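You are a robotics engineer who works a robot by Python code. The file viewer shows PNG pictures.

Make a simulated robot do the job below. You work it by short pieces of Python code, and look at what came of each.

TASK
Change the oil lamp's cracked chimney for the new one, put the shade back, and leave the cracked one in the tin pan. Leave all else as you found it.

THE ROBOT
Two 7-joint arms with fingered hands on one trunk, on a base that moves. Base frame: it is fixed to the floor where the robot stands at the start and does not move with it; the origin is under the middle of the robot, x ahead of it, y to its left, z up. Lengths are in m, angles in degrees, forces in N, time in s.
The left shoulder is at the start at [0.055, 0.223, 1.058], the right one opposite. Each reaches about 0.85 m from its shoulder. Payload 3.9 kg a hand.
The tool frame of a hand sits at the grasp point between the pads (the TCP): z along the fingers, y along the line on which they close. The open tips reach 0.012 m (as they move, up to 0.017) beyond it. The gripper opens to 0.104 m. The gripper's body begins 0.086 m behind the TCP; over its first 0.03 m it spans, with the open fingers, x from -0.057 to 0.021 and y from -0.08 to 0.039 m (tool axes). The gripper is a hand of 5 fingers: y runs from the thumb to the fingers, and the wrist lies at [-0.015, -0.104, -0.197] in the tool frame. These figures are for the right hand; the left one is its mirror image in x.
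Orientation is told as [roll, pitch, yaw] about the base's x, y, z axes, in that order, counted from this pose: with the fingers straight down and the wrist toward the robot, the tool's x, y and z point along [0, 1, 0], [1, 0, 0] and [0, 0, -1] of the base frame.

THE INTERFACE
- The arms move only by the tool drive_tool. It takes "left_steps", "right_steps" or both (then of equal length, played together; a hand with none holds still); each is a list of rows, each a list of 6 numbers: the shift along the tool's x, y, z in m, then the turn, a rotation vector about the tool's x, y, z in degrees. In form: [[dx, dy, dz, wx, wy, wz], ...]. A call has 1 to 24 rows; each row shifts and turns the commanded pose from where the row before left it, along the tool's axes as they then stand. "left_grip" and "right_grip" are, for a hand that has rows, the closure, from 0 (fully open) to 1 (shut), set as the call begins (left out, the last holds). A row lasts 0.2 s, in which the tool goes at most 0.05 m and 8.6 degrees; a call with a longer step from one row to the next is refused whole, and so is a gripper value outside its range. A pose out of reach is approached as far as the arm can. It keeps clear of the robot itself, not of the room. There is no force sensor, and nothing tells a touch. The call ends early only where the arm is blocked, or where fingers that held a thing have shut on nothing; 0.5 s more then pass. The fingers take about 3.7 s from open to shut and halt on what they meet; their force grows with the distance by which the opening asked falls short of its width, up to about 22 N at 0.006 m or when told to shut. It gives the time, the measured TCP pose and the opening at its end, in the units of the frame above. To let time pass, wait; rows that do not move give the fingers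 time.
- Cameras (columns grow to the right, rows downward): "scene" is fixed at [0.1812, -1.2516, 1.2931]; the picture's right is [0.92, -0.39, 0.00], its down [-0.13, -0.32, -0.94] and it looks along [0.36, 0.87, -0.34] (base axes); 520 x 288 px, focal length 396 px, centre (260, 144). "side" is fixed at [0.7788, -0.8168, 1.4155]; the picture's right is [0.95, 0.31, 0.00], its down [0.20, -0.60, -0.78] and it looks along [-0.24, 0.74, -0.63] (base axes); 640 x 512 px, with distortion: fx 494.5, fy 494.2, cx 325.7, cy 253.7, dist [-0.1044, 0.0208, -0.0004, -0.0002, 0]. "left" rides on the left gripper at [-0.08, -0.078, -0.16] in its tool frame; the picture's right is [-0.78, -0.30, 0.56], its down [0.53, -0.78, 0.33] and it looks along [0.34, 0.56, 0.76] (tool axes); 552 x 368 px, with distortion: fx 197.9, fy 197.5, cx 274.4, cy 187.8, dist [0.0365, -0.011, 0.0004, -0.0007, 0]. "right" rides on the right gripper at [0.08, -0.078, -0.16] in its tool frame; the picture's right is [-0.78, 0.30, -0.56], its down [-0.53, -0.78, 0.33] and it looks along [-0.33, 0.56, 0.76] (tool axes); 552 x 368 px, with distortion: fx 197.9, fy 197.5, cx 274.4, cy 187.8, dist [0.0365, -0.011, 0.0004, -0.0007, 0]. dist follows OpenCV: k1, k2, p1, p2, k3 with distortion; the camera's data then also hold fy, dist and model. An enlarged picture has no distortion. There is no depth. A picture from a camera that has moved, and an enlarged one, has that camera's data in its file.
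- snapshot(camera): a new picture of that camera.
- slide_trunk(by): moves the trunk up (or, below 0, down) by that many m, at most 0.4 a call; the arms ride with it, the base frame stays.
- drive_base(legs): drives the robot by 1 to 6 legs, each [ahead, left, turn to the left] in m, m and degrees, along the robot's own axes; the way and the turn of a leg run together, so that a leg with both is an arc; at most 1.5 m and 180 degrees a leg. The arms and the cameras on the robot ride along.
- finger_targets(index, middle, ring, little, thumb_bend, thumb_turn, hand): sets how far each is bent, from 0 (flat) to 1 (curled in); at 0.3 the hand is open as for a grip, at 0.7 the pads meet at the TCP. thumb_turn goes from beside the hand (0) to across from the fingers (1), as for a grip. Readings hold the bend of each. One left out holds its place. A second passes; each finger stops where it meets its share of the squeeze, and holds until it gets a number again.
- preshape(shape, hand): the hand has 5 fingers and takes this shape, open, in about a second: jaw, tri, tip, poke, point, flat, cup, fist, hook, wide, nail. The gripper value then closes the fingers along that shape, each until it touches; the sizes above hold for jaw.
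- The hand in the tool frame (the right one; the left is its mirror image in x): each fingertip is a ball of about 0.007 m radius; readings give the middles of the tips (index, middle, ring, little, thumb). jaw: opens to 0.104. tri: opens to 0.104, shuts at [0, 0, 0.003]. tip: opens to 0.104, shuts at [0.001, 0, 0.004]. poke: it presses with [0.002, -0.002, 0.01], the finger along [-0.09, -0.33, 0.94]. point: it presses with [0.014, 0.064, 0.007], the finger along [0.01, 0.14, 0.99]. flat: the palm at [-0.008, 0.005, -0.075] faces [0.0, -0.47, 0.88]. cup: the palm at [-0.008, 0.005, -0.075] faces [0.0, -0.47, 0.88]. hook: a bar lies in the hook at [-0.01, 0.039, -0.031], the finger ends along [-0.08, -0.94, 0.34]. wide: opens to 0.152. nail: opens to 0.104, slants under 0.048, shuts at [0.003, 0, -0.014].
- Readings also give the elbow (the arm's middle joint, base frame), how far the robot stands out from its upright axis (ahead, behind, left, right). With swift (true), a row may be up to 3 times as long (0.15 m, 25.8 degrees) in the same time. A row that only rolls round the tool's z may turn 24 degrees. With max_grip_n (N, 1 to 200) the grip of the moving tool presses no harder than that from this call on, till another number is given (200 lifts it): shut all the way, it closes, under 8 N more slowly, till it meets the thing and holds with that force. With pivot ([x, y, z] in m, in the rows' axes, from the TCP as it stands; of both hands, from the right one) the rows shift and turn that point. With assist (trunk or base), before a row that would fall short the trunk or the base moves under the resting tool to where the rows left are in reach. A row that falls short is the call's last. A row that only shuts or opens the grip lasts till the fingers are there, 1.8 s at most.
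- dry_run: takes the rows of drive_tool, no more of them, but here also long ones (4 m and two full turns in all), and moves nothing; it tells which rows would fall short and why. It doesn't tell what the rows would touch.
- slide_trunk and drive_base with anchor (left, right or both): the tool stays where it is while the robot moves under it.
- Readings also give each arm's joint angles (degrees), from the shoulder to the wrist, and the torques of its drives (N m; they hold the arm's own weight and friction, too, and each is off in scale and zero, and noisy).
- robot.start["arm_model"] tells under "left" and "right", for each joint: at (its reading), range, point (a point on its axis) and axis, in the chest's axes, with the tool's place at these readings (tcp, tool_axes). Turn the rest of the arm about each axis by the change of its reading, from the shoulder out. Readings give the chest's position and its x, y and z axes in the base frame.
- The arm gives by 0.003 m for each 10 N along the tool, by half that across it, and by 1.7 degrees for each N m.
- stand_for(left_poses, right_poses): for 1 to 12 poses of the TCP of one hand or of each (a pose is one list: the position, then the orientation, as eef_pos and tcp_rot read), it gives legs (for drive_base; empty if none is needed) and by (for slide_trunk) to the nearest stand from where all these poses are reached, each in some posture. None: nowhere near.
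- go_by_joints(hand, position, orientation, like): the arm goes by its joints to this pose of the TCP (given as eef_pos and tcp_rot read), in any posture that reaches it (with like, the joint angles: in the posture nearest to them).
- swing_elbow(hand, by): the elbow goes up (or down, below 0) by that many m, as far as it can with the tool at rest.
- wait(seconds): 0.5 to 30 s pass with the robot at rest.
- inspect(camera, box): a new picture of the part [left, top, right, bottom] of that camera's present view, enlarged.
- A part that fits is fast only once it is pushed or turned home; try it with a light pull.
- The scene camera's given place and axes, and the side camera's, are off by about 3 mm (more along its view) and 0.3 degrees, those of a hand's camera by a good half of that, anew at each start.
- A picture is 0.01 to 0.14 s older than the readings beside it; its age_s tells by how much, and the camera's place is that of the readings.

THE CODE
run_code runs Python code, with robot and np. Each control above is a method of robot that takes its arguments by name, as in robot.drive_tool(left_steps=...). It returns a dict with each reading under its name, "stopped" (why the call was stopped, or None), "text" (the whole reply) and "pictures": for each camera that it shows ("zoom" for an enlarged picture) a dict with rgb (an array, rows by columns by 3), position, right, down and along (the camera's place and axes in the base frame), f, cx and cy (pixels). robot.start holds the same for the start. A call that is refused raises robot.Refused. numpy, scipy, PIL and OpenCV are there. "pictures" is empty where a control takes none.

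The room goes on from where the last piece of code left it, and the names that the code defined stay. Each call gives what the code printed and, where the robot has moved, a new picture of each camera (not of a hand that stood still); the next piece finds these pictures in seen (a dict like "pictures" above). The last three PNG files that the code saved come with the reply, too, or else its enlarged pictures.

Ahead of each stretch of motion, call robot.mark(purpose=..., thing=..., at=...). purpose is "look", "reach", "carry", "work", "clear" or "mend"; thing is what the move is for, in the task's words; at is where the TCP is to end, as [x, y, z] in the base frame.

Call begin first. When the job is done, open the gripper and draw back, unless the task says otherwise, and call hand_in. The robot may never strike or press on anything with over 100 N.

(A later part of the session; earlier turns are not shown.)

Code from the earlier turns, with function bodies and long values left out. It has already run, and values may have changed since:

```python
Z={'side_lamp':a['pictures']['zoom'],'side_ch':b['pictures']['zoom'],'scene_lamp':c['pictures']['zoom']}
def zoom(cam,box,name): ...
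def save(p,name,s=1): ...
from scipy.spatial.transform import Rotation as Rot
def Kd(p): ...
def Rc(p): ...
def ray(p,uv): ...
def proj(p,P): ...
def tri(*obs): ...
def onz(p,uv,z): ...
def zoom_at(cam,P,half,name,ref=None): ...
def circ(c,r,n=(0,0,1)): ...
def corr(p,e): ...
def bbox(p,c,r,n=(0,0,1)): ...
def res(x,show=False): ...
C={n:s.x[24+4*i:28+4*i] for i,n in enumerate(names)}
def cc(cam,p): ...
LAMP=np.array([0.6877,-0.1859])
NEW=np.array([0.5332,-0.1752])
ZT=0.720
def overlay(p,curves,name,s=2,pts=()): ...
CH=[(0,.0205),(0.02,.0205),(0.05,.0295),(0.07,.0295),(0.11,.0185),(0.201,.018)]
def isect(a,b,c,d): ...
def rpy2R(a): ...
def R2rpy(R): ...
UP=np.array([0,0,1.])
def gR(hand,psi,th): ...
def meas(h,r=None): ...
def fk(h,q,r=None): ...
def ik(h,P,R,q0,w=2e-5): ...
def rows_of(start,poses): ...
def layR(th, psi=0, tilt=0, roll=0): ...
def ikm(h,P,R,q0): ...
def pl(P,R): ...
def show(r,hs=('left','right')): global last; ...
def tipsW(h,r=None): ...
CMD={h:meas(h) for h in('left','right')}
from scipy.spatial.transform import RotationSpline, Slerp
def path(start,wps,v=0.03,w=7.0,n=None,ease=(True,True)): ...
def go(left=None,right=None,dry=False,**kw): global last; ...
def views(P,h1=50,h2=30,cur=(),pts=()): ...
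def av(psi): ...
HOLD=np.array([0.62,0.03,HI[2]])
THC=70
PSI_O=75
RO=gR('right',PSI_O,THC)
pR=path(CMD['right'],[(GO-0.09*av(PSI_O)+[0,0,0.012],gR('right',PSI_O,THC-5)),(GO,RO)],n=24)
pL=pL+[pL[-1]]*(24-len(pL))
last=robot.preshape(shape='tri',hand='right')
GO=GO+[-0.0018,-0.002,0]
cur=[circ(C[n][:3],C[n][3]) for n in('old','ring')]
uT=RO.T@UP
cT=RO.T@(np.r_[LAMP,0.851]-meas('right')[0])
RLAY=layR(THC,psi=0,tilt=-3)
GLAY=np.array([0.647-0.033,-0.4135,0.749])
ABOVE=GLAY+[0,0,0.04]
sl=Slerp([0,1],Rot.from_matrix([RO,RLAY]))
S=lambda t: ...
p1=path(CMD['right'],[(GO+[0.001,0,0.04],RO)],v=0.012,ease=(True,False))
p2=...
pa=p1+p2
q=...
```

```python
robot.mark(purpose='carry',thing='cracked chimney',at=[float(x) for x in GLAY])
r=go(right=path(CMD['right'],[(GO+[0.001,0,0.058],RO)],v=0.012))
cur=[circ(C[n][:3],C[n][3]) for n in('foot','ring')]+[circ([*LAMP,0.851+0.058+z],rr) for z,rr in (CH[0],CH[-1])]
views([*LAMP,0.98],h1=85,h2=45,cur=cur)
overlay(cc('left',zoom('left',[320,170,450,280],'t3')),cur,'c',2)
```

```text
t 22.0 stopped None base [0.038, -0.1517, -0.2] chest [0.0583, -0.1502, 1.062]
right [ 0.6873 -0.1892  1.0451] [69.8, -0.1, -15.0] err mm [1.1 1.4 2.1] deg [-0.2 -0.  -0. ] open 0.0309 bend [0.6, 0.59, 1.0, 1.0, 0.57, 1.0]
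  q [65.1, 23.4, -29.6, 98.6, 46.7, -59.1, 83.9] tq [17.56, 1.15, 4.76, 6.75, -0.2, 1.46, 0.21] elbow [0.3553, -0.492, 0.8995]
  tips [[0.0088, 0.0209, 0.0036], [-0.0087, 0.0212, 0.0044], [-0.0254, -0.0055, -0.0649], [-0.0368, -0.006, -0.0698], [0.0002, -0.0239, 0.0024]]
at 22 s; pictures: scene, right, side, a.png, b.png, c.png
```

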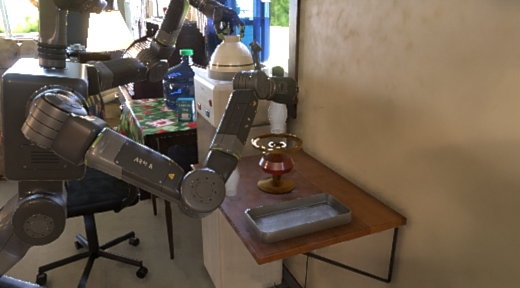

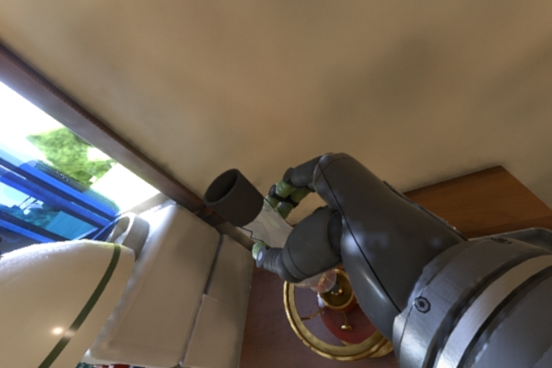

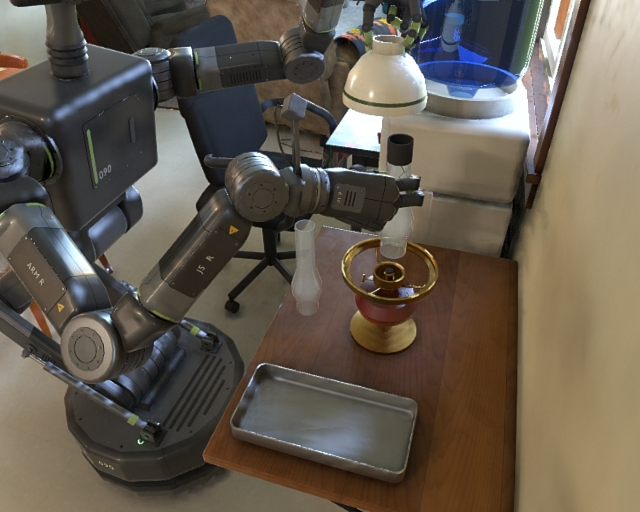

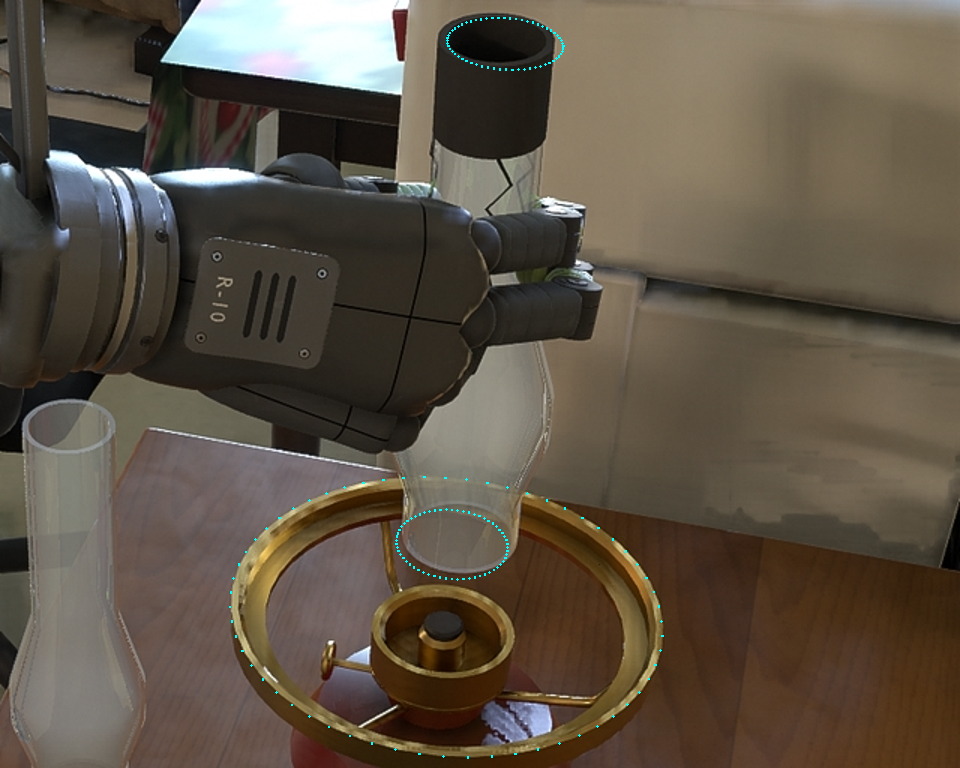

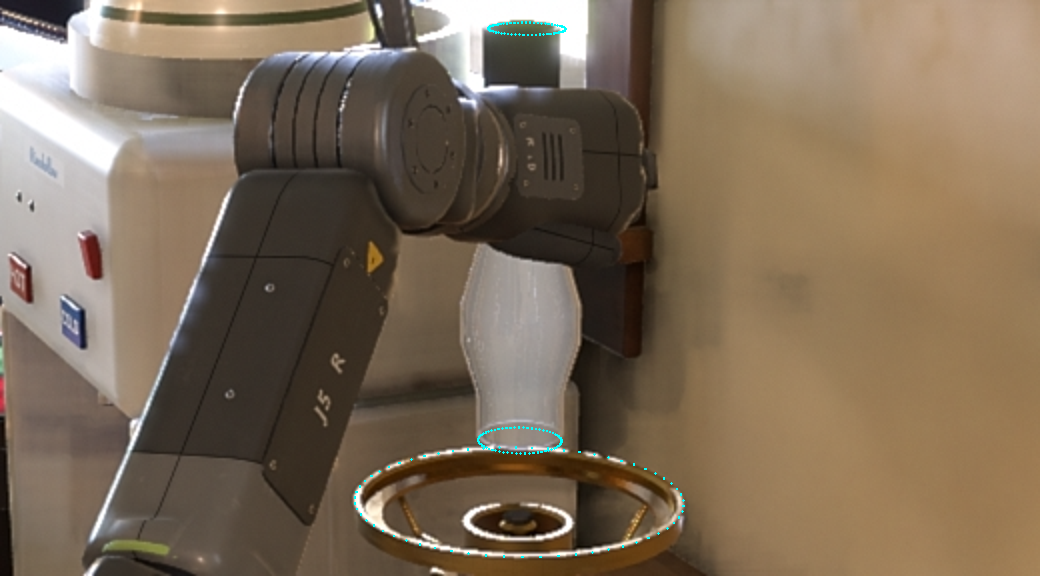

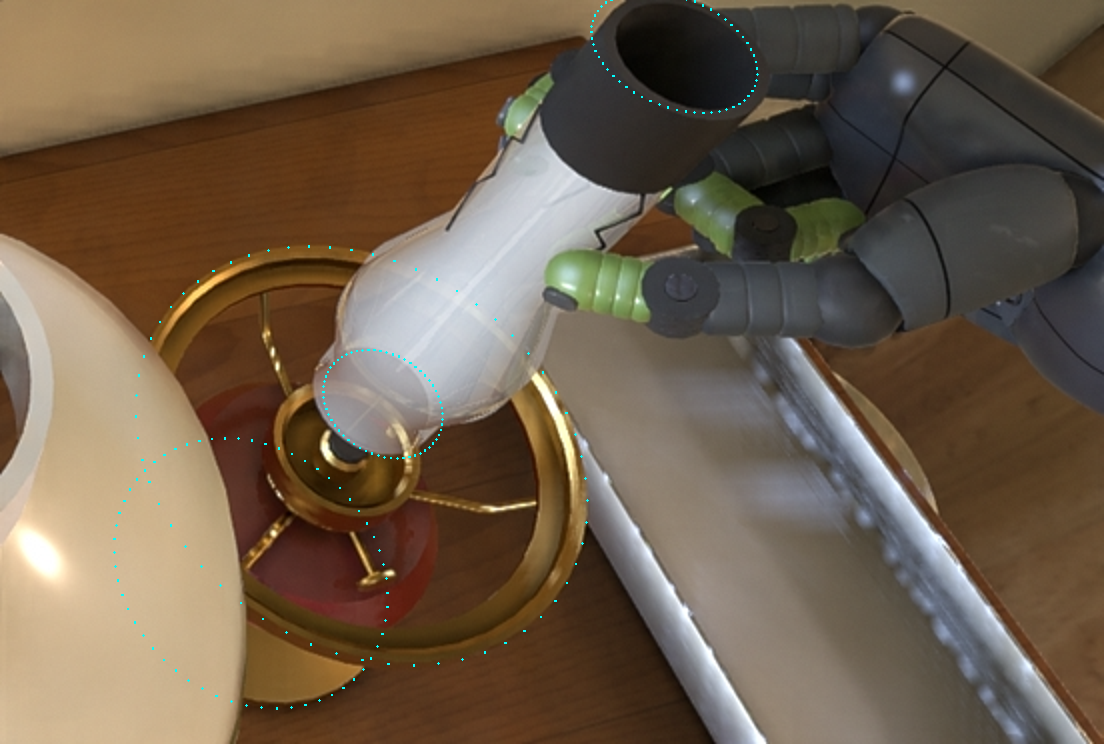

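```python
pa=path(CMD['right'],[(GO+[-0.008,-0.05,0.066],S(.05)),(GO+[-0.035,-0.16,0.03],S(.25)),([0.622,-0.41,0.90],S(.7)),(ABOVE,RLAY)],v=0.024,w=8)
print(len(pa))
r=go(right=pa)
P,R=meas('right');b=P+R@cT;u=R@uT
cur=[circ(b+u*z,rr,u) for z,rr in CH]
views(b+u*.1,h1=95,h2=45,cur=cur)
overlay(cc('left',zoom('left',[370,190,500,320],'t3')),cur,'c',2)
```

```text
22
t 27.4 stopped None base [0.038, -0.1517, -0.2] chest [0.0567, -0.1513, 1.0641]
right [ 0.6139 -0.4151  0.7865] [-22.9, -0.1, 89.8] err mm [-0.1 -1.6 -2.5] deg [ 0.1  0.1 -0.2] open 0.0311 bend [0.6, 0.6, 1.0, 1.0, 0.57, 1.0]
  q [51.2, 45.2, -29.3, 87.7, 84.3, -75.7, -77.1] tq [15.37, 5.51, 5.46, 6.61, 0.41, 0.93, 0.25] elbow [0.2674, -0.5985, 0.8958]
  tips [[0.0088, 0.0209, 0.0036], [-0.0087, 0.0212, 0.0044], [-0.0254, -0.0055, -0.0649], [-0.0368, -0.006, -0.0698], [0.0002, -0.0239, 0.0024]]
at 27 s; pictures: scene, right, side, a.png, b.png, c.png
```

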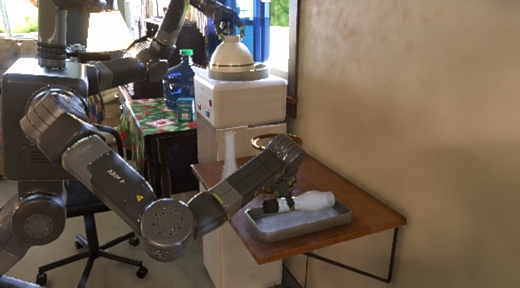

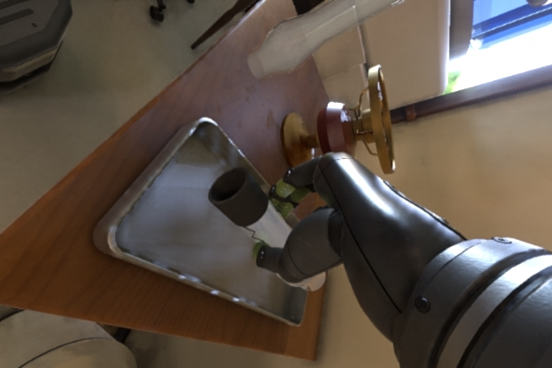

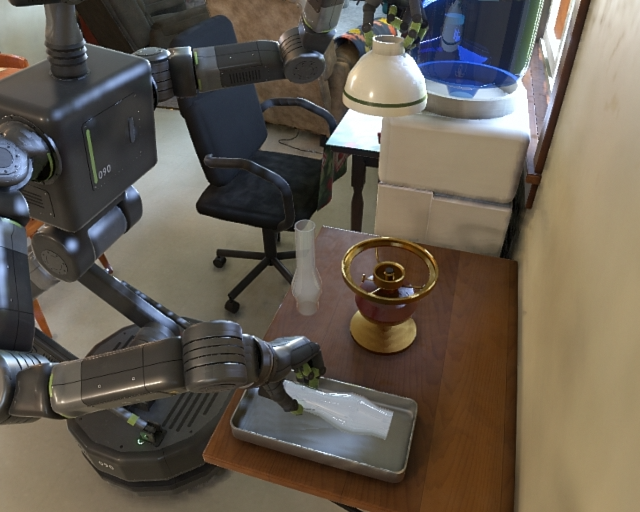

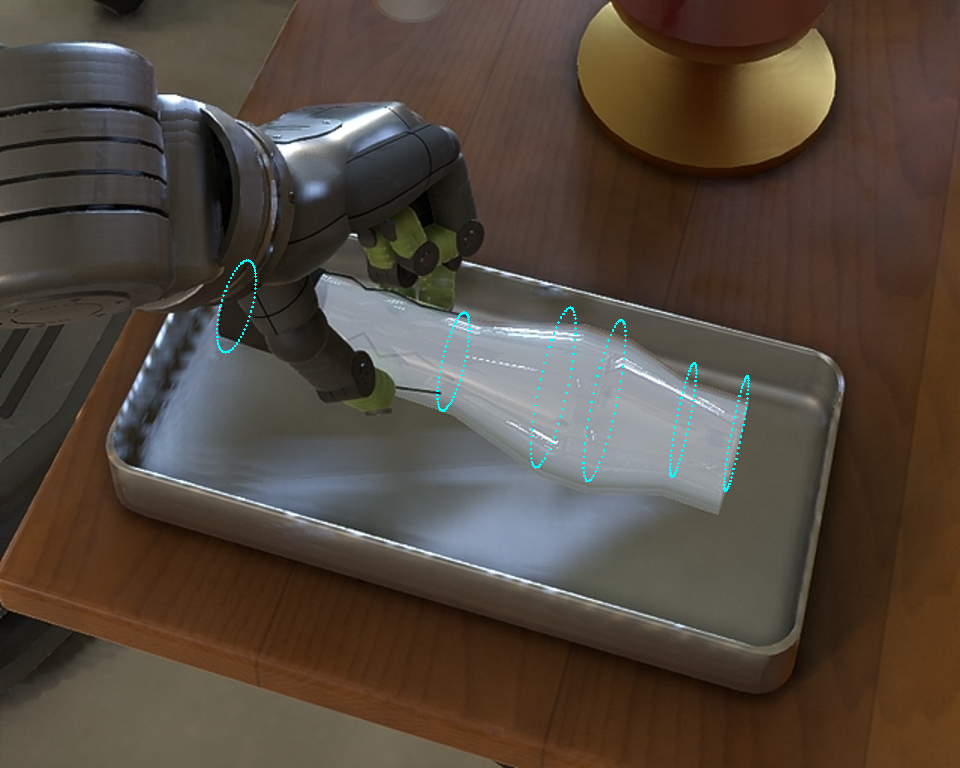

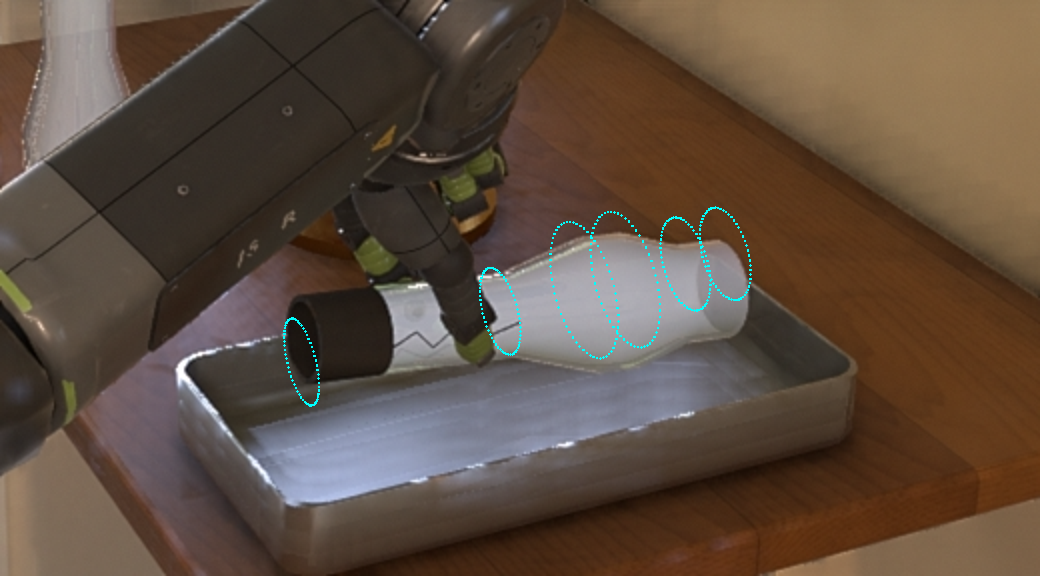

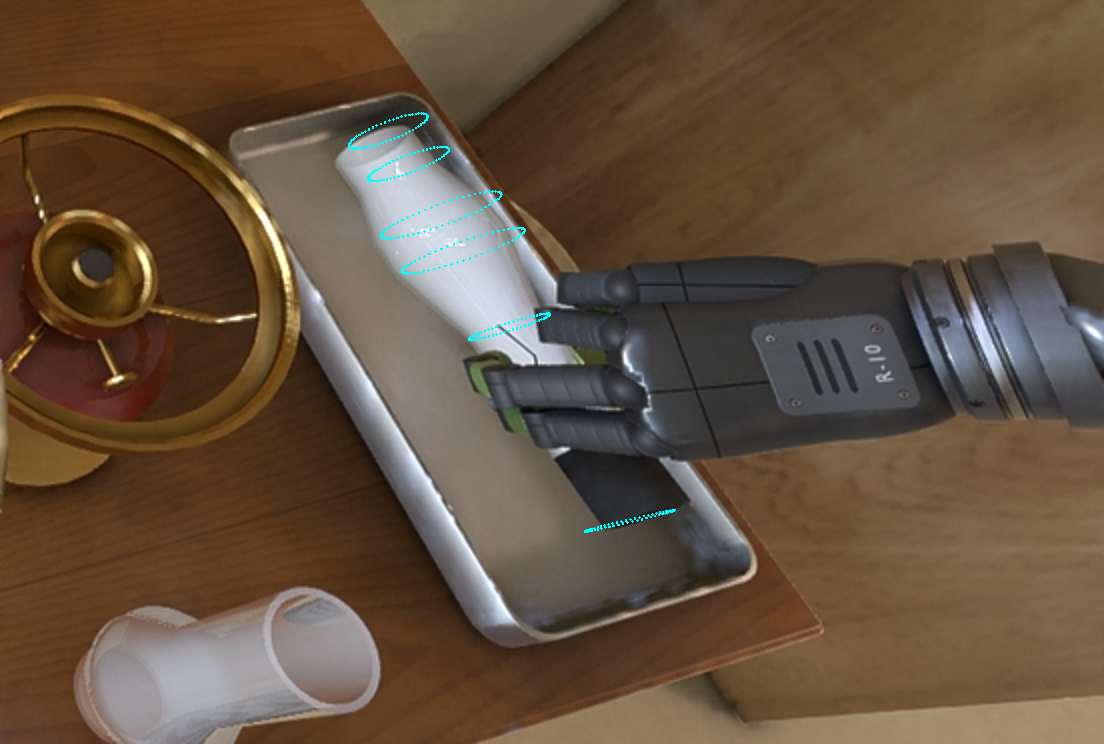

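```python
s1,s2,s3=cc('side',Z['t1']),cc('scene',Z['t2']),cc('left',Z['t3'])
B,e=tri((s1,(732/1.5,460/1.5)),(s2,(724/2,288/2)),(s3,(375/2,146/2)));print(B,e)
T,e=tri((s2,(302/2,338/2)),(s3,(645/2,514/2)),(cc('right',seen['right']),(228,185)));print(T,e)
u=(T-B)/np.linalg.norm(T-B);print(np.linalg.norm(T-B),u,np.degrees(np.arcsin(u[2])))
P,R=meas('right');uT=R.T@u;cT=R.T@(B-P)
ud=np.array([-np.cos(np.radians(4)),0,-np.sin(np.radians(4))]);ax=np.cross(u,ud)
RL2=Rot.from_rotvec(ax/np.linalg.norm(ax)*np.arcsin(np.linalg.norm(ax))).as_matrix()@CMD['right'][1]
low=[(RL2@(cT+uT*z))[2]-rr for z,rr in CH];print(np.round(low,4),(RL2@(cT+uT*.1)))
# gallery
a=cc('side',zoom_at('side',[*LAMP,.87],43,'g1'));b=cc('scene',zoom_at('scene',[*LAMP,.87],24,'g2'));c=cc('left',zoom_at('left',[*LAMP,.87],31,'g3',ref={'left':robot.snapshot(camera='left')['pictures']['left']}))
cur=[circ([*LAMP,.869],.0265),circ([*LAMP,.869],.0235)]
overlay(a,cur,'a',1.5);overlay(c,cur,'c',2)
overlay(cc('right',zoom('right',[320,60,420,180],'g4')),cur+[circ(C['ring'][:3],C['ring'][3])],'b',2)
```

```text
[ 0.7467 -0.4166  0.7735] [0.0001, 0.0004, 0.0005]
[ 0.547  -0.4156  0.7902] [0.0009, 0.0004, 0.0009]
0.20039955089770037 [-0.9965  0.005   0.0833] 4.780202584698559
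[-0.0128 -0.0143 -0.0254 -0.0268 -0.0187 -0.0247] [ 0.0335 -0.0007  0.0005]
at 27 s; pictures: a.png, c.png, b.png
```

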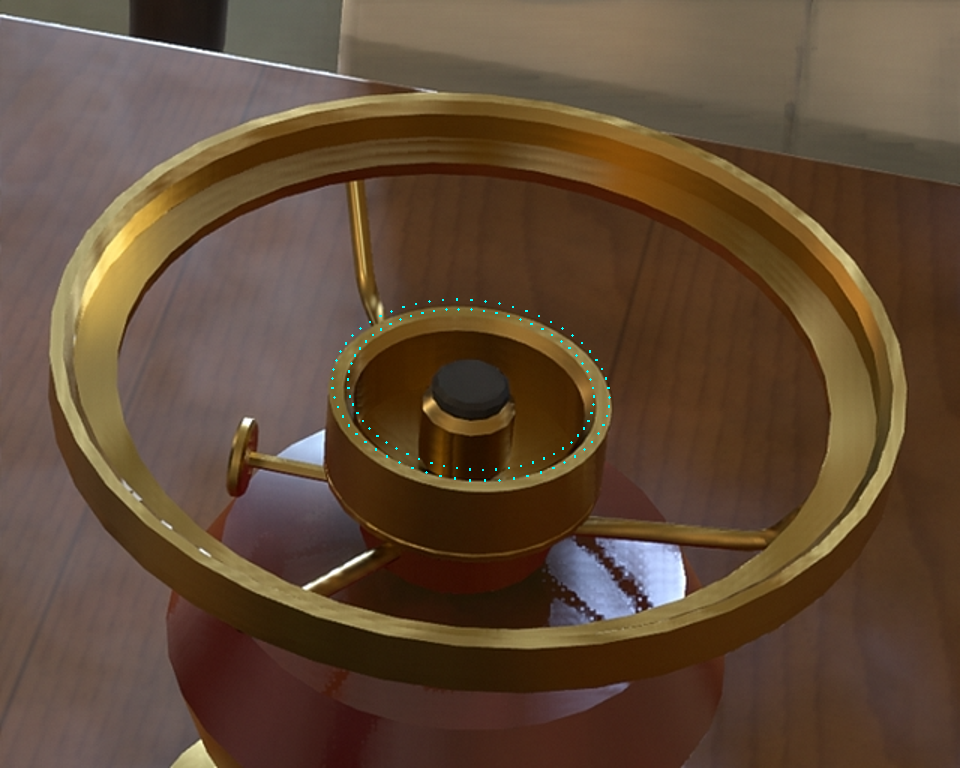

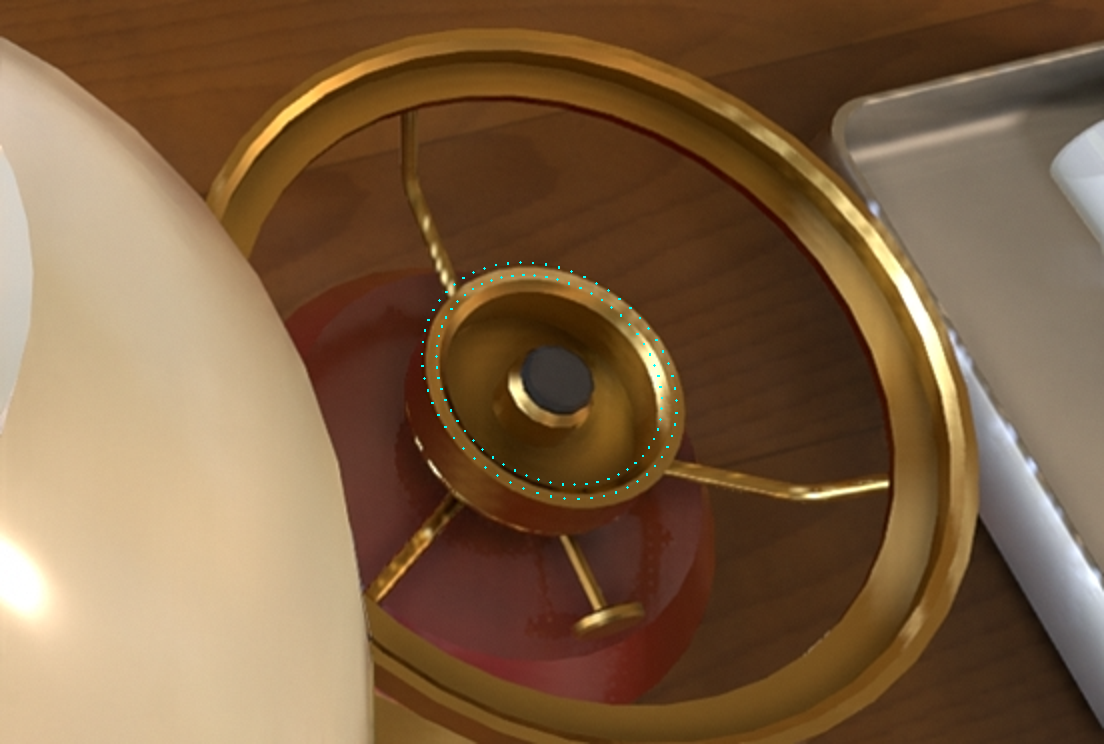

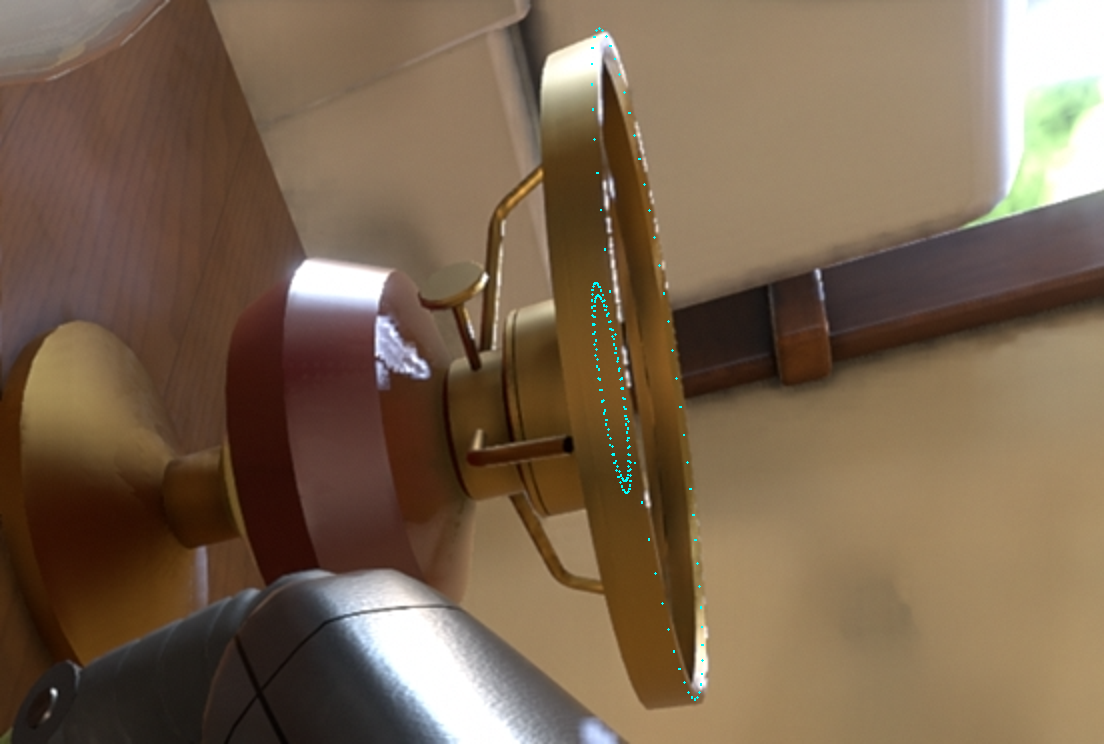

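```python
GLAY=np.array([0.6135,-0.4115,0.7505])
robot.mark(purpose='carry',thing='cracked chimney',at=[float(x) for x in GLAY])
p1=path(CMD['right'],[(GLAY+[0,0,0.008],RL2)],v=0.012,w=4,ease=(True,False))
p2=path(p1[-1],[(GLAY,RL2)],n=3,ease=(False,True))
r=go(right=p1+p2)
P,R=meas('right');b=P+R@cT;u=R@uT
print([round((b+u*z)[2]-rr,4) for z,rr in CH])
cur=[circ(b+u*z,rr,u) for z,rr in CH]
views(b+u*.1,h1=95,h2=45,cur=cur)
overlay(cc('right',zoom('right',[170,130,350,310],'t3')),cur,'c',2)
```

```text
t 29.5 stopped None base [0.038, -0.1517, -0.2] chest [0.0565, -0.1512, 1.0641]
right [ 0.6129 -0.4082  0.7509] [-31.7, 0.0, 90.2] err mm [-0.6  3.3  0.4] deg [ 0.   0.1 -0.1] open 0.0298 bend [0.59, 0.59, 1.0, 1.0, 0.57, 1.0]
  q [41.8, 46.1, -27.2, 92.1, 81.2, -64.1, -83.6] tq [13.06, 6.98, 5.53, 7.53, 0.45, 0.8, 0.25] elbow [0.235, -0.6015, 0.87]
  tips [[0.0092, 0.0214, 0.0037], [-0.0087, 0.0212, 0.0044], [-0.0254, -0.0055, -0.0649], [-0.0368, -0.006, -0.0698], [0.0007, -0.024, 0.0033]]
[np.float64(0.7379), np.float64(0.7365), np.float64(0.7254), np.float64(0.724), np.float64(0.7322), np.float64(0.7263)]
at 29 s; pictures: scene, right, side, a.png, b.png, c.png
```

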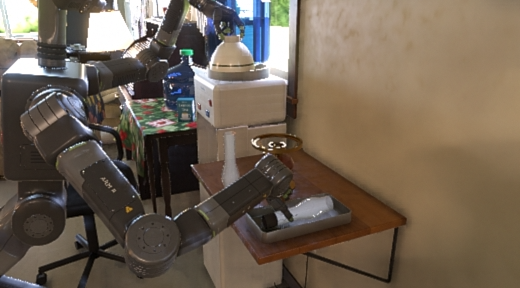

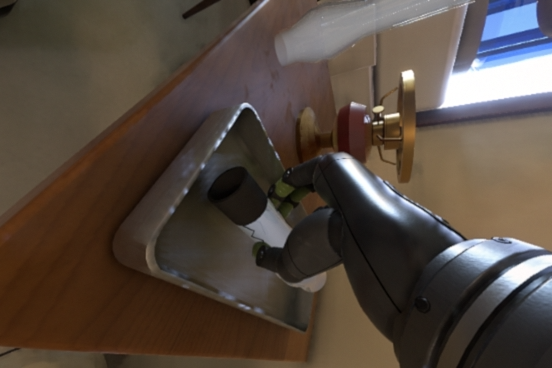

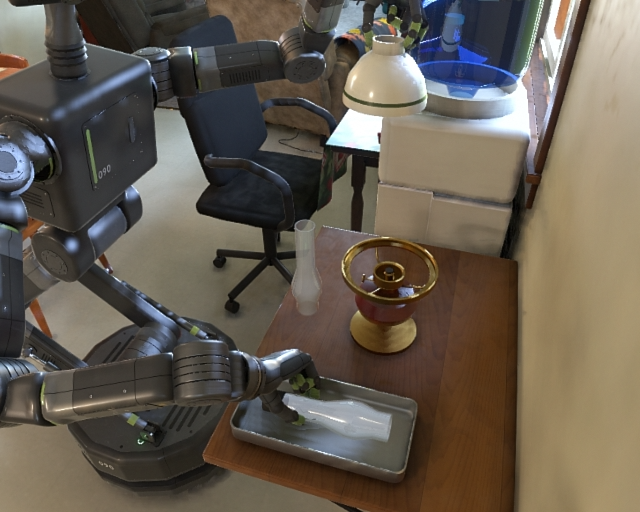

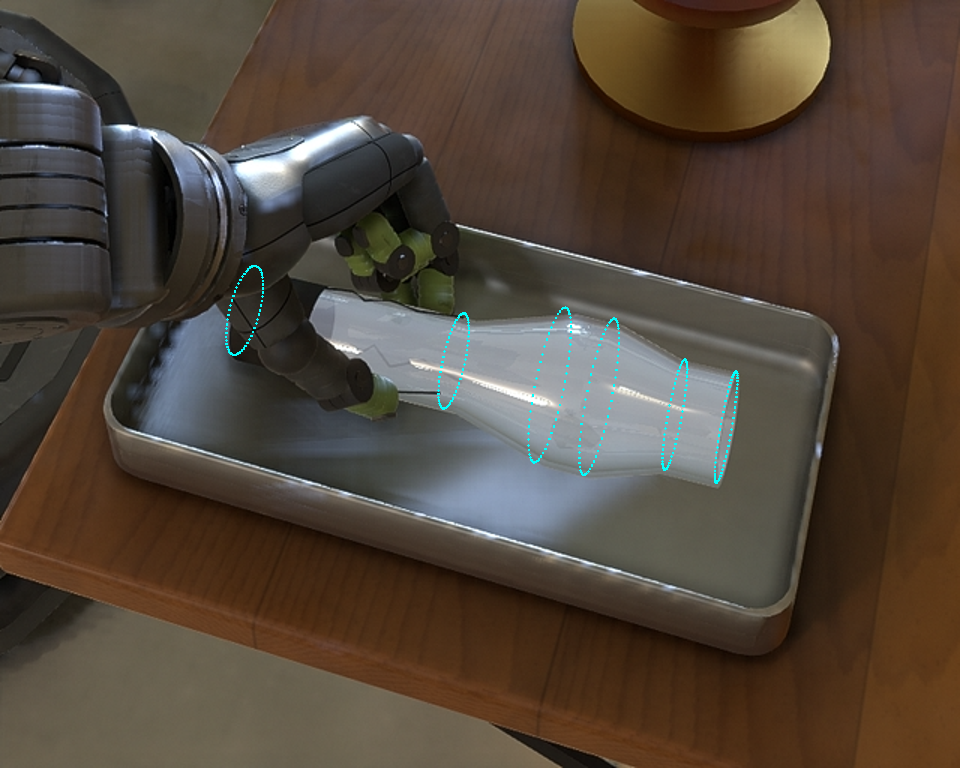

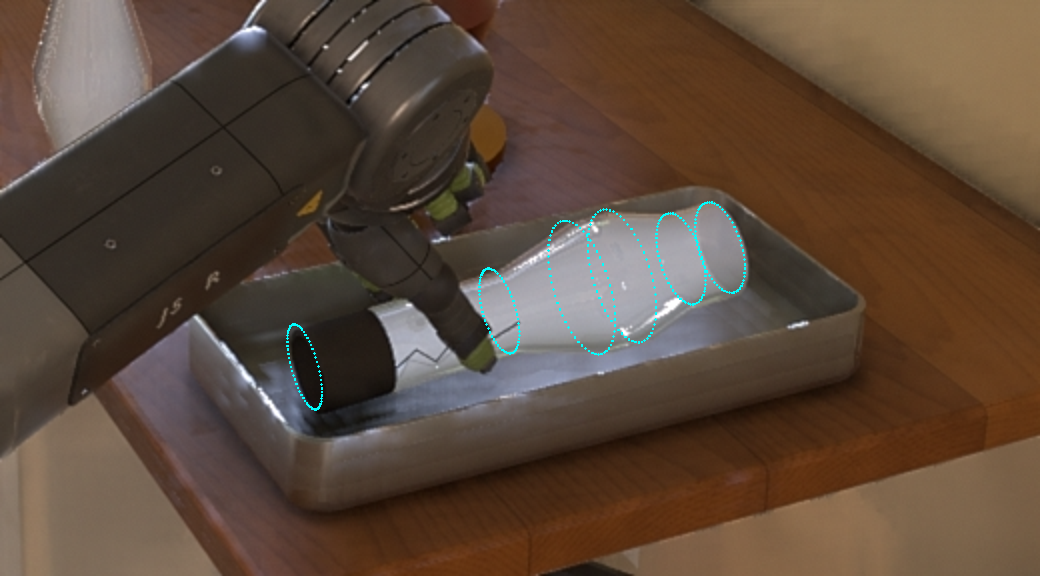

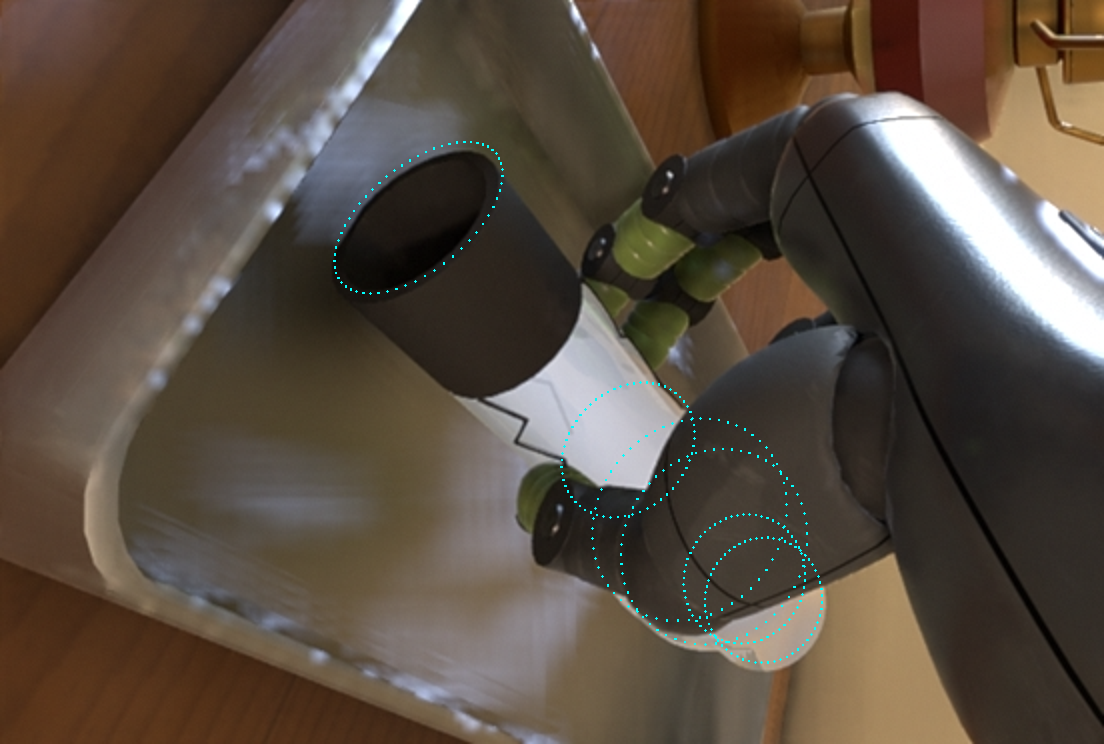

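```python
GLAY=GLAY+[0,-0.001,-0.002]
r=go(right=[(GLAY,RL2)])
robot.mark(purpose='clear',thing='cracked chimney',at=[float(x) for x in GLAY+[-0.01,0,0.06]])
r=go(right=[CMD['right']],right_grip=0.45)
RN=RO
GN=np.r_[NEW,ZT+0.135]-RN@np.array([0,-0.001,0.0035])-[0.0015,0.0013,0]
sl=Slerp([0,1],Rot.from_matrix([RL2,RN]))
pa=path(CMD['right'],[(GLAY+[-0.008,0,0.045],S(.02)),([0.575,-0.385,0.85],S(.35)),(GN-0.10*av(PSI_O)+[0.008,0,0.008],S(.93)),(GN-0.05*av(PSI_O)+[0,0,0.003],RN),(GN,RN)],v=0.026,w=8.3)
q=np.array(last['right_joint angles'])
for P,R in pa:
    q,e=ik('right',P,R,q);k=P+R@np.array([0,0.06,-0.03])
    print(P,'knuckle-lamp',np.linalg.norm(k[:2]-LAMP).round(3),q.round(0),round(e,3))
r=go(right=pa,dry=True)
```

```text
t 30.1 stopped None base [0.0379, -0.1517, -0.2] chest [0.0557, -0.1508, 1.0637]
right [ 0.6124 -0.4087  0.7508] [-31.8, 0.0, 90.2] err mm [-1.1  3.8  2.3] deg [ 0.  -0.  -0.1] open 0.0298 bend [0.59, 0.59, 1.0, 1.0, 0.57, 1.0]
  q [41.7, 46.1, -27.1, 91.9, 81.4, -64.0, -83.9] tq [11.02, 7.19, 4.99, 6.37, 0.25, 0.45, 0.29] elbow [0.235, -0.6015, 0.87]
  tips [[0.0092, 0.0214, 0.0037], [-0.0087, 0.0212, 0.0044], [-0.0254, -0.0055, -0.0649], [-0.0368, -0.006, -0.0698], [0.0007, -0.024, 0.0033]]
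t 31.8 stopped None base [0.038, -0.1517, -0.2] chest [0.0562, -0.151, 1.0637]
right [ 0.6125 -0.4104  0.7498] [-31.7, 0.1, 90.1] err mm [-1.   2.1  1.3] deg [-0.1  0.1 -0.2] open 0.0565 bend [0.48, 0.48, 0.95, 0.97, 0.49, 1.0]
  q [41.6, 46.1, -27.1, 91.9, 81.4, -64.0, -84.0] tq [12.58, 5.99, 5.33, 7.13, 0.37, 0.96, 0.21] elbow [0.2348, -0.604, 0.8702]
  tips [[0.0096, 0.0351, 0.0038], [-0.0084, 0.036, 0.0039], [-0.0247, -0.0069, -0.0568], [-0.037, -0.0085, -0.064], [0.0003, -0.0358, 0.0027]]
[ 0.6122 -0.4125  0.7572] knuckle-lamp 0.19 [ 42.  46. -27.  91.  82. -65. -84.] 0.0
[ 0.6095 -0.4125  0.7746] knuckle-lamp 0.191 [ 43.  47. -26.  93.  83. -66. -82.] 0.0
[ 0.6044 -0.4124  0.797 ] knuckle-lamp 0.193 [ 45.  48. -25.  95.  85. -68. -77.] 0.0
[ 0.5993 -0.4105  0.8116] knuckle-lamp 0.192 [ 45.  49. -23.  95.  87. -69. -70.] 0.0
[ 0.594  -0.4063  0.8244] knuckle-lamp 0.191 [ 44.  49. -22.  95.  89. -69. -63.] 0.0
[ 0.5884 -0.4006  0.8352] knuckle-lamp 0.189 [ 44.  49. -20.  96.  91. -68. -56.] 0.0
[ 0.5827 -0.3941  0.8435] knuckle-lamp 0.187 [ 42.  49. -19.  97.  93. -66. -48.] 0.0
[ 0.5769 -0.3872  0.8489] knuckle-lamp 0.186 [ 40.  50. -17.  99.  94. -64. -41.] 0.0
[ 0.5708 -0.3804  0.8518] knuckle-lamp 0.186 [ 38.  50. -16. 100.  94. -62. -34.] 0.0
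[ 0.5636 -0.373   0.8542] knuckle-lamp 0.186 [ 35.  50. -14. 103.  94. -59. -26.] 0.0
[ 0.5556 -0.3647  0.8564] knuckle-lamp 0.187 [ 32.  51. -13. 105.  94. -55. -18.] 0.0
[ 0.5473 -0.3556  0.8584] knuckle-lamp 0.188 [ 28.  51. -11. 108.  93. -52.  -9.] 0.0
[ 0.5391 -0.3455  0.8601] knuckle-lamp 0.189 [ 24.  51. -10. 112.  90. -48.  -0.] 0.0
[ 0.5314 -0.3344  0.8615] knuckle-lamp 0.189 [ 21.  50.  -9. 115.  86. -45.  10.] 0.0
[ 0.5246 -0.3222  0.8626] knuckle-lamp 0.188 [ 18.  48.  -8. 118.  81. -43.  22.] 0.0
[ 0.5191 -0.3088  0.8635] knuckle-lamp 0.185 [ 15.  45.  -7. 121.  73. -42.  33.] 0.0
[ 0.5155 -0.2942  0.864 ] knuckle-lamp 0.182 [ 13.  40.  -6. 124.  65. -44.  44.] 0.0
[ 0.5139 -0.2783  0.8642] knuckle-lamp 0.176 [ 12.  34.  -5. 127.  57. -47.  54.] 0.0
[ 0.5155 -0.2542  0.8622] knuckle-lamp 0.162 [ 12.  28.  -7. 128.  48. -50.  61.] 0.0
[ 0.5187 -0.2295  0.8593] knuckle-lamp 0.146 [ 12.  21. -10. 128.  40. -52.  66.] 0.0
[ 0.5238 -0.205   0.8575] knuckle-lamp 0.129 [ 14.  17. -13. 127.  35. -53.  67.] 0.0
[ 0.529  -0.1882  0.8566] knuckle-lamp 0.117 [ 15.  14. -15. 126.  32. -54.  67.] 0.0
[ 0.5318 -0.1799  0.8562] knuckle-lamp 0.111 [ 16.  13. -16. 125.  31. -54.  67.] 0.0
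dry 23 every row is in reach
right fingertips at the last pose, as now bent (base frame): [[0.568, -0.18, 0.863], [0.567, -0.186, 0.846], [0.51, -0.234, 0.852], [0.506, -0.245, 0.843], [0.498, -0.165, 0.855]]
at 32 s; pictures: scene, right, side
```

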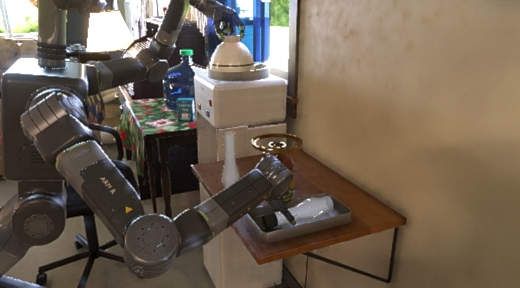

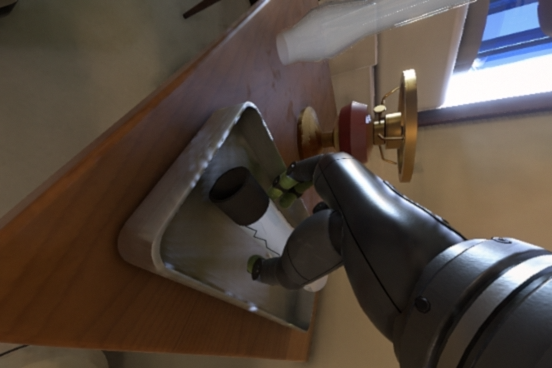

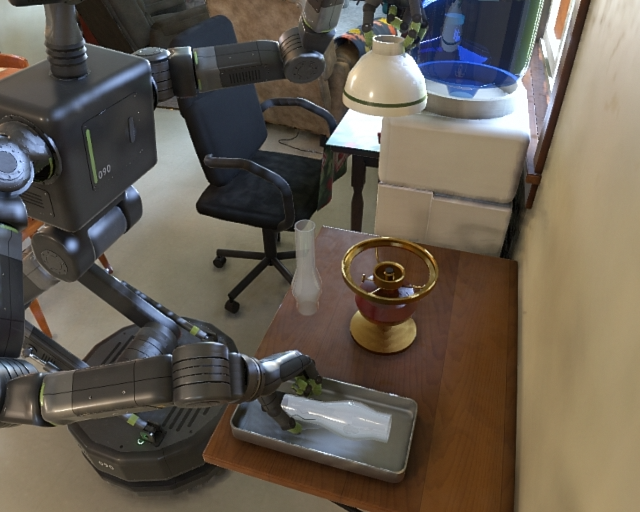

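```python
robot.mark(purpose='reach',thing='new chimney',at=[float(x) for x in GN])
r=go(right=pa,right_grip=0.36)
print(tipsW('right'));t=tipsW('right');print('mid',(t[0]+t[1])/4+t[4]/2,NEW)
cur=[circ([*NEW,ZT+z],rr) for z,rr in (CH[0],CH[-1])]
views([*NEW,0.83],h1=75,h2=45,cur=cur,pts=list(t))
overlay(cc('left',zoom('left',[335,260,465,360],'t3')),cur,'c',2,pts=list(t))
overlay(cc('right',zoom('right',[170,130,350,310],'t4')),cur,'b',2,pts=list(t))
```

```text
t 37.7 stopped None base [0.038, -0.1517, -0.2] chest [0.0557, -0.15, 1.0631]
right [ 0.5309 -0.1798  0.8552] [69.8, 0.0, -14.9] err mm [-0.9  0.1 -1. ] deg [-0.2  0.1  0.1] open 0.0653 bend [0.44, 0.44, 0.95, 0.97, 0.47, 0.99]
  q [16.6, 16.1, -18.3, 126.0, 29.1, -52.5, 71.5] tq [7.82, 1.68, 2.14, 9.5, 0.03, 1.44, 0.15] elbow [0.153, -0.4583, 0.748]
  tips [[0.0091, 0.0408, 0.0041], [-0.0087, 0.0398, 0.0043], [-0.025, -0.0068, -0.0549], [-0.0369, -0.0074, -0.0614], [0.0, -0.0411, 0.0033]]
[[ 0.5721 -0.1835  0.8623]
 [ 0.5696 -0.189   0.8456]
 [ 0.5089 -0.2362  0.8507]
 [ 0.5057 -0.2459  0.8418]
 [ 0.492  -0.1662  0.8541]]
mid [ 0.5314 -0.1763  0.854 ] [ 0.5332 -0.1752]
at 38 s; pictures: scene, right, side, a.png, c.png, b.png
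```

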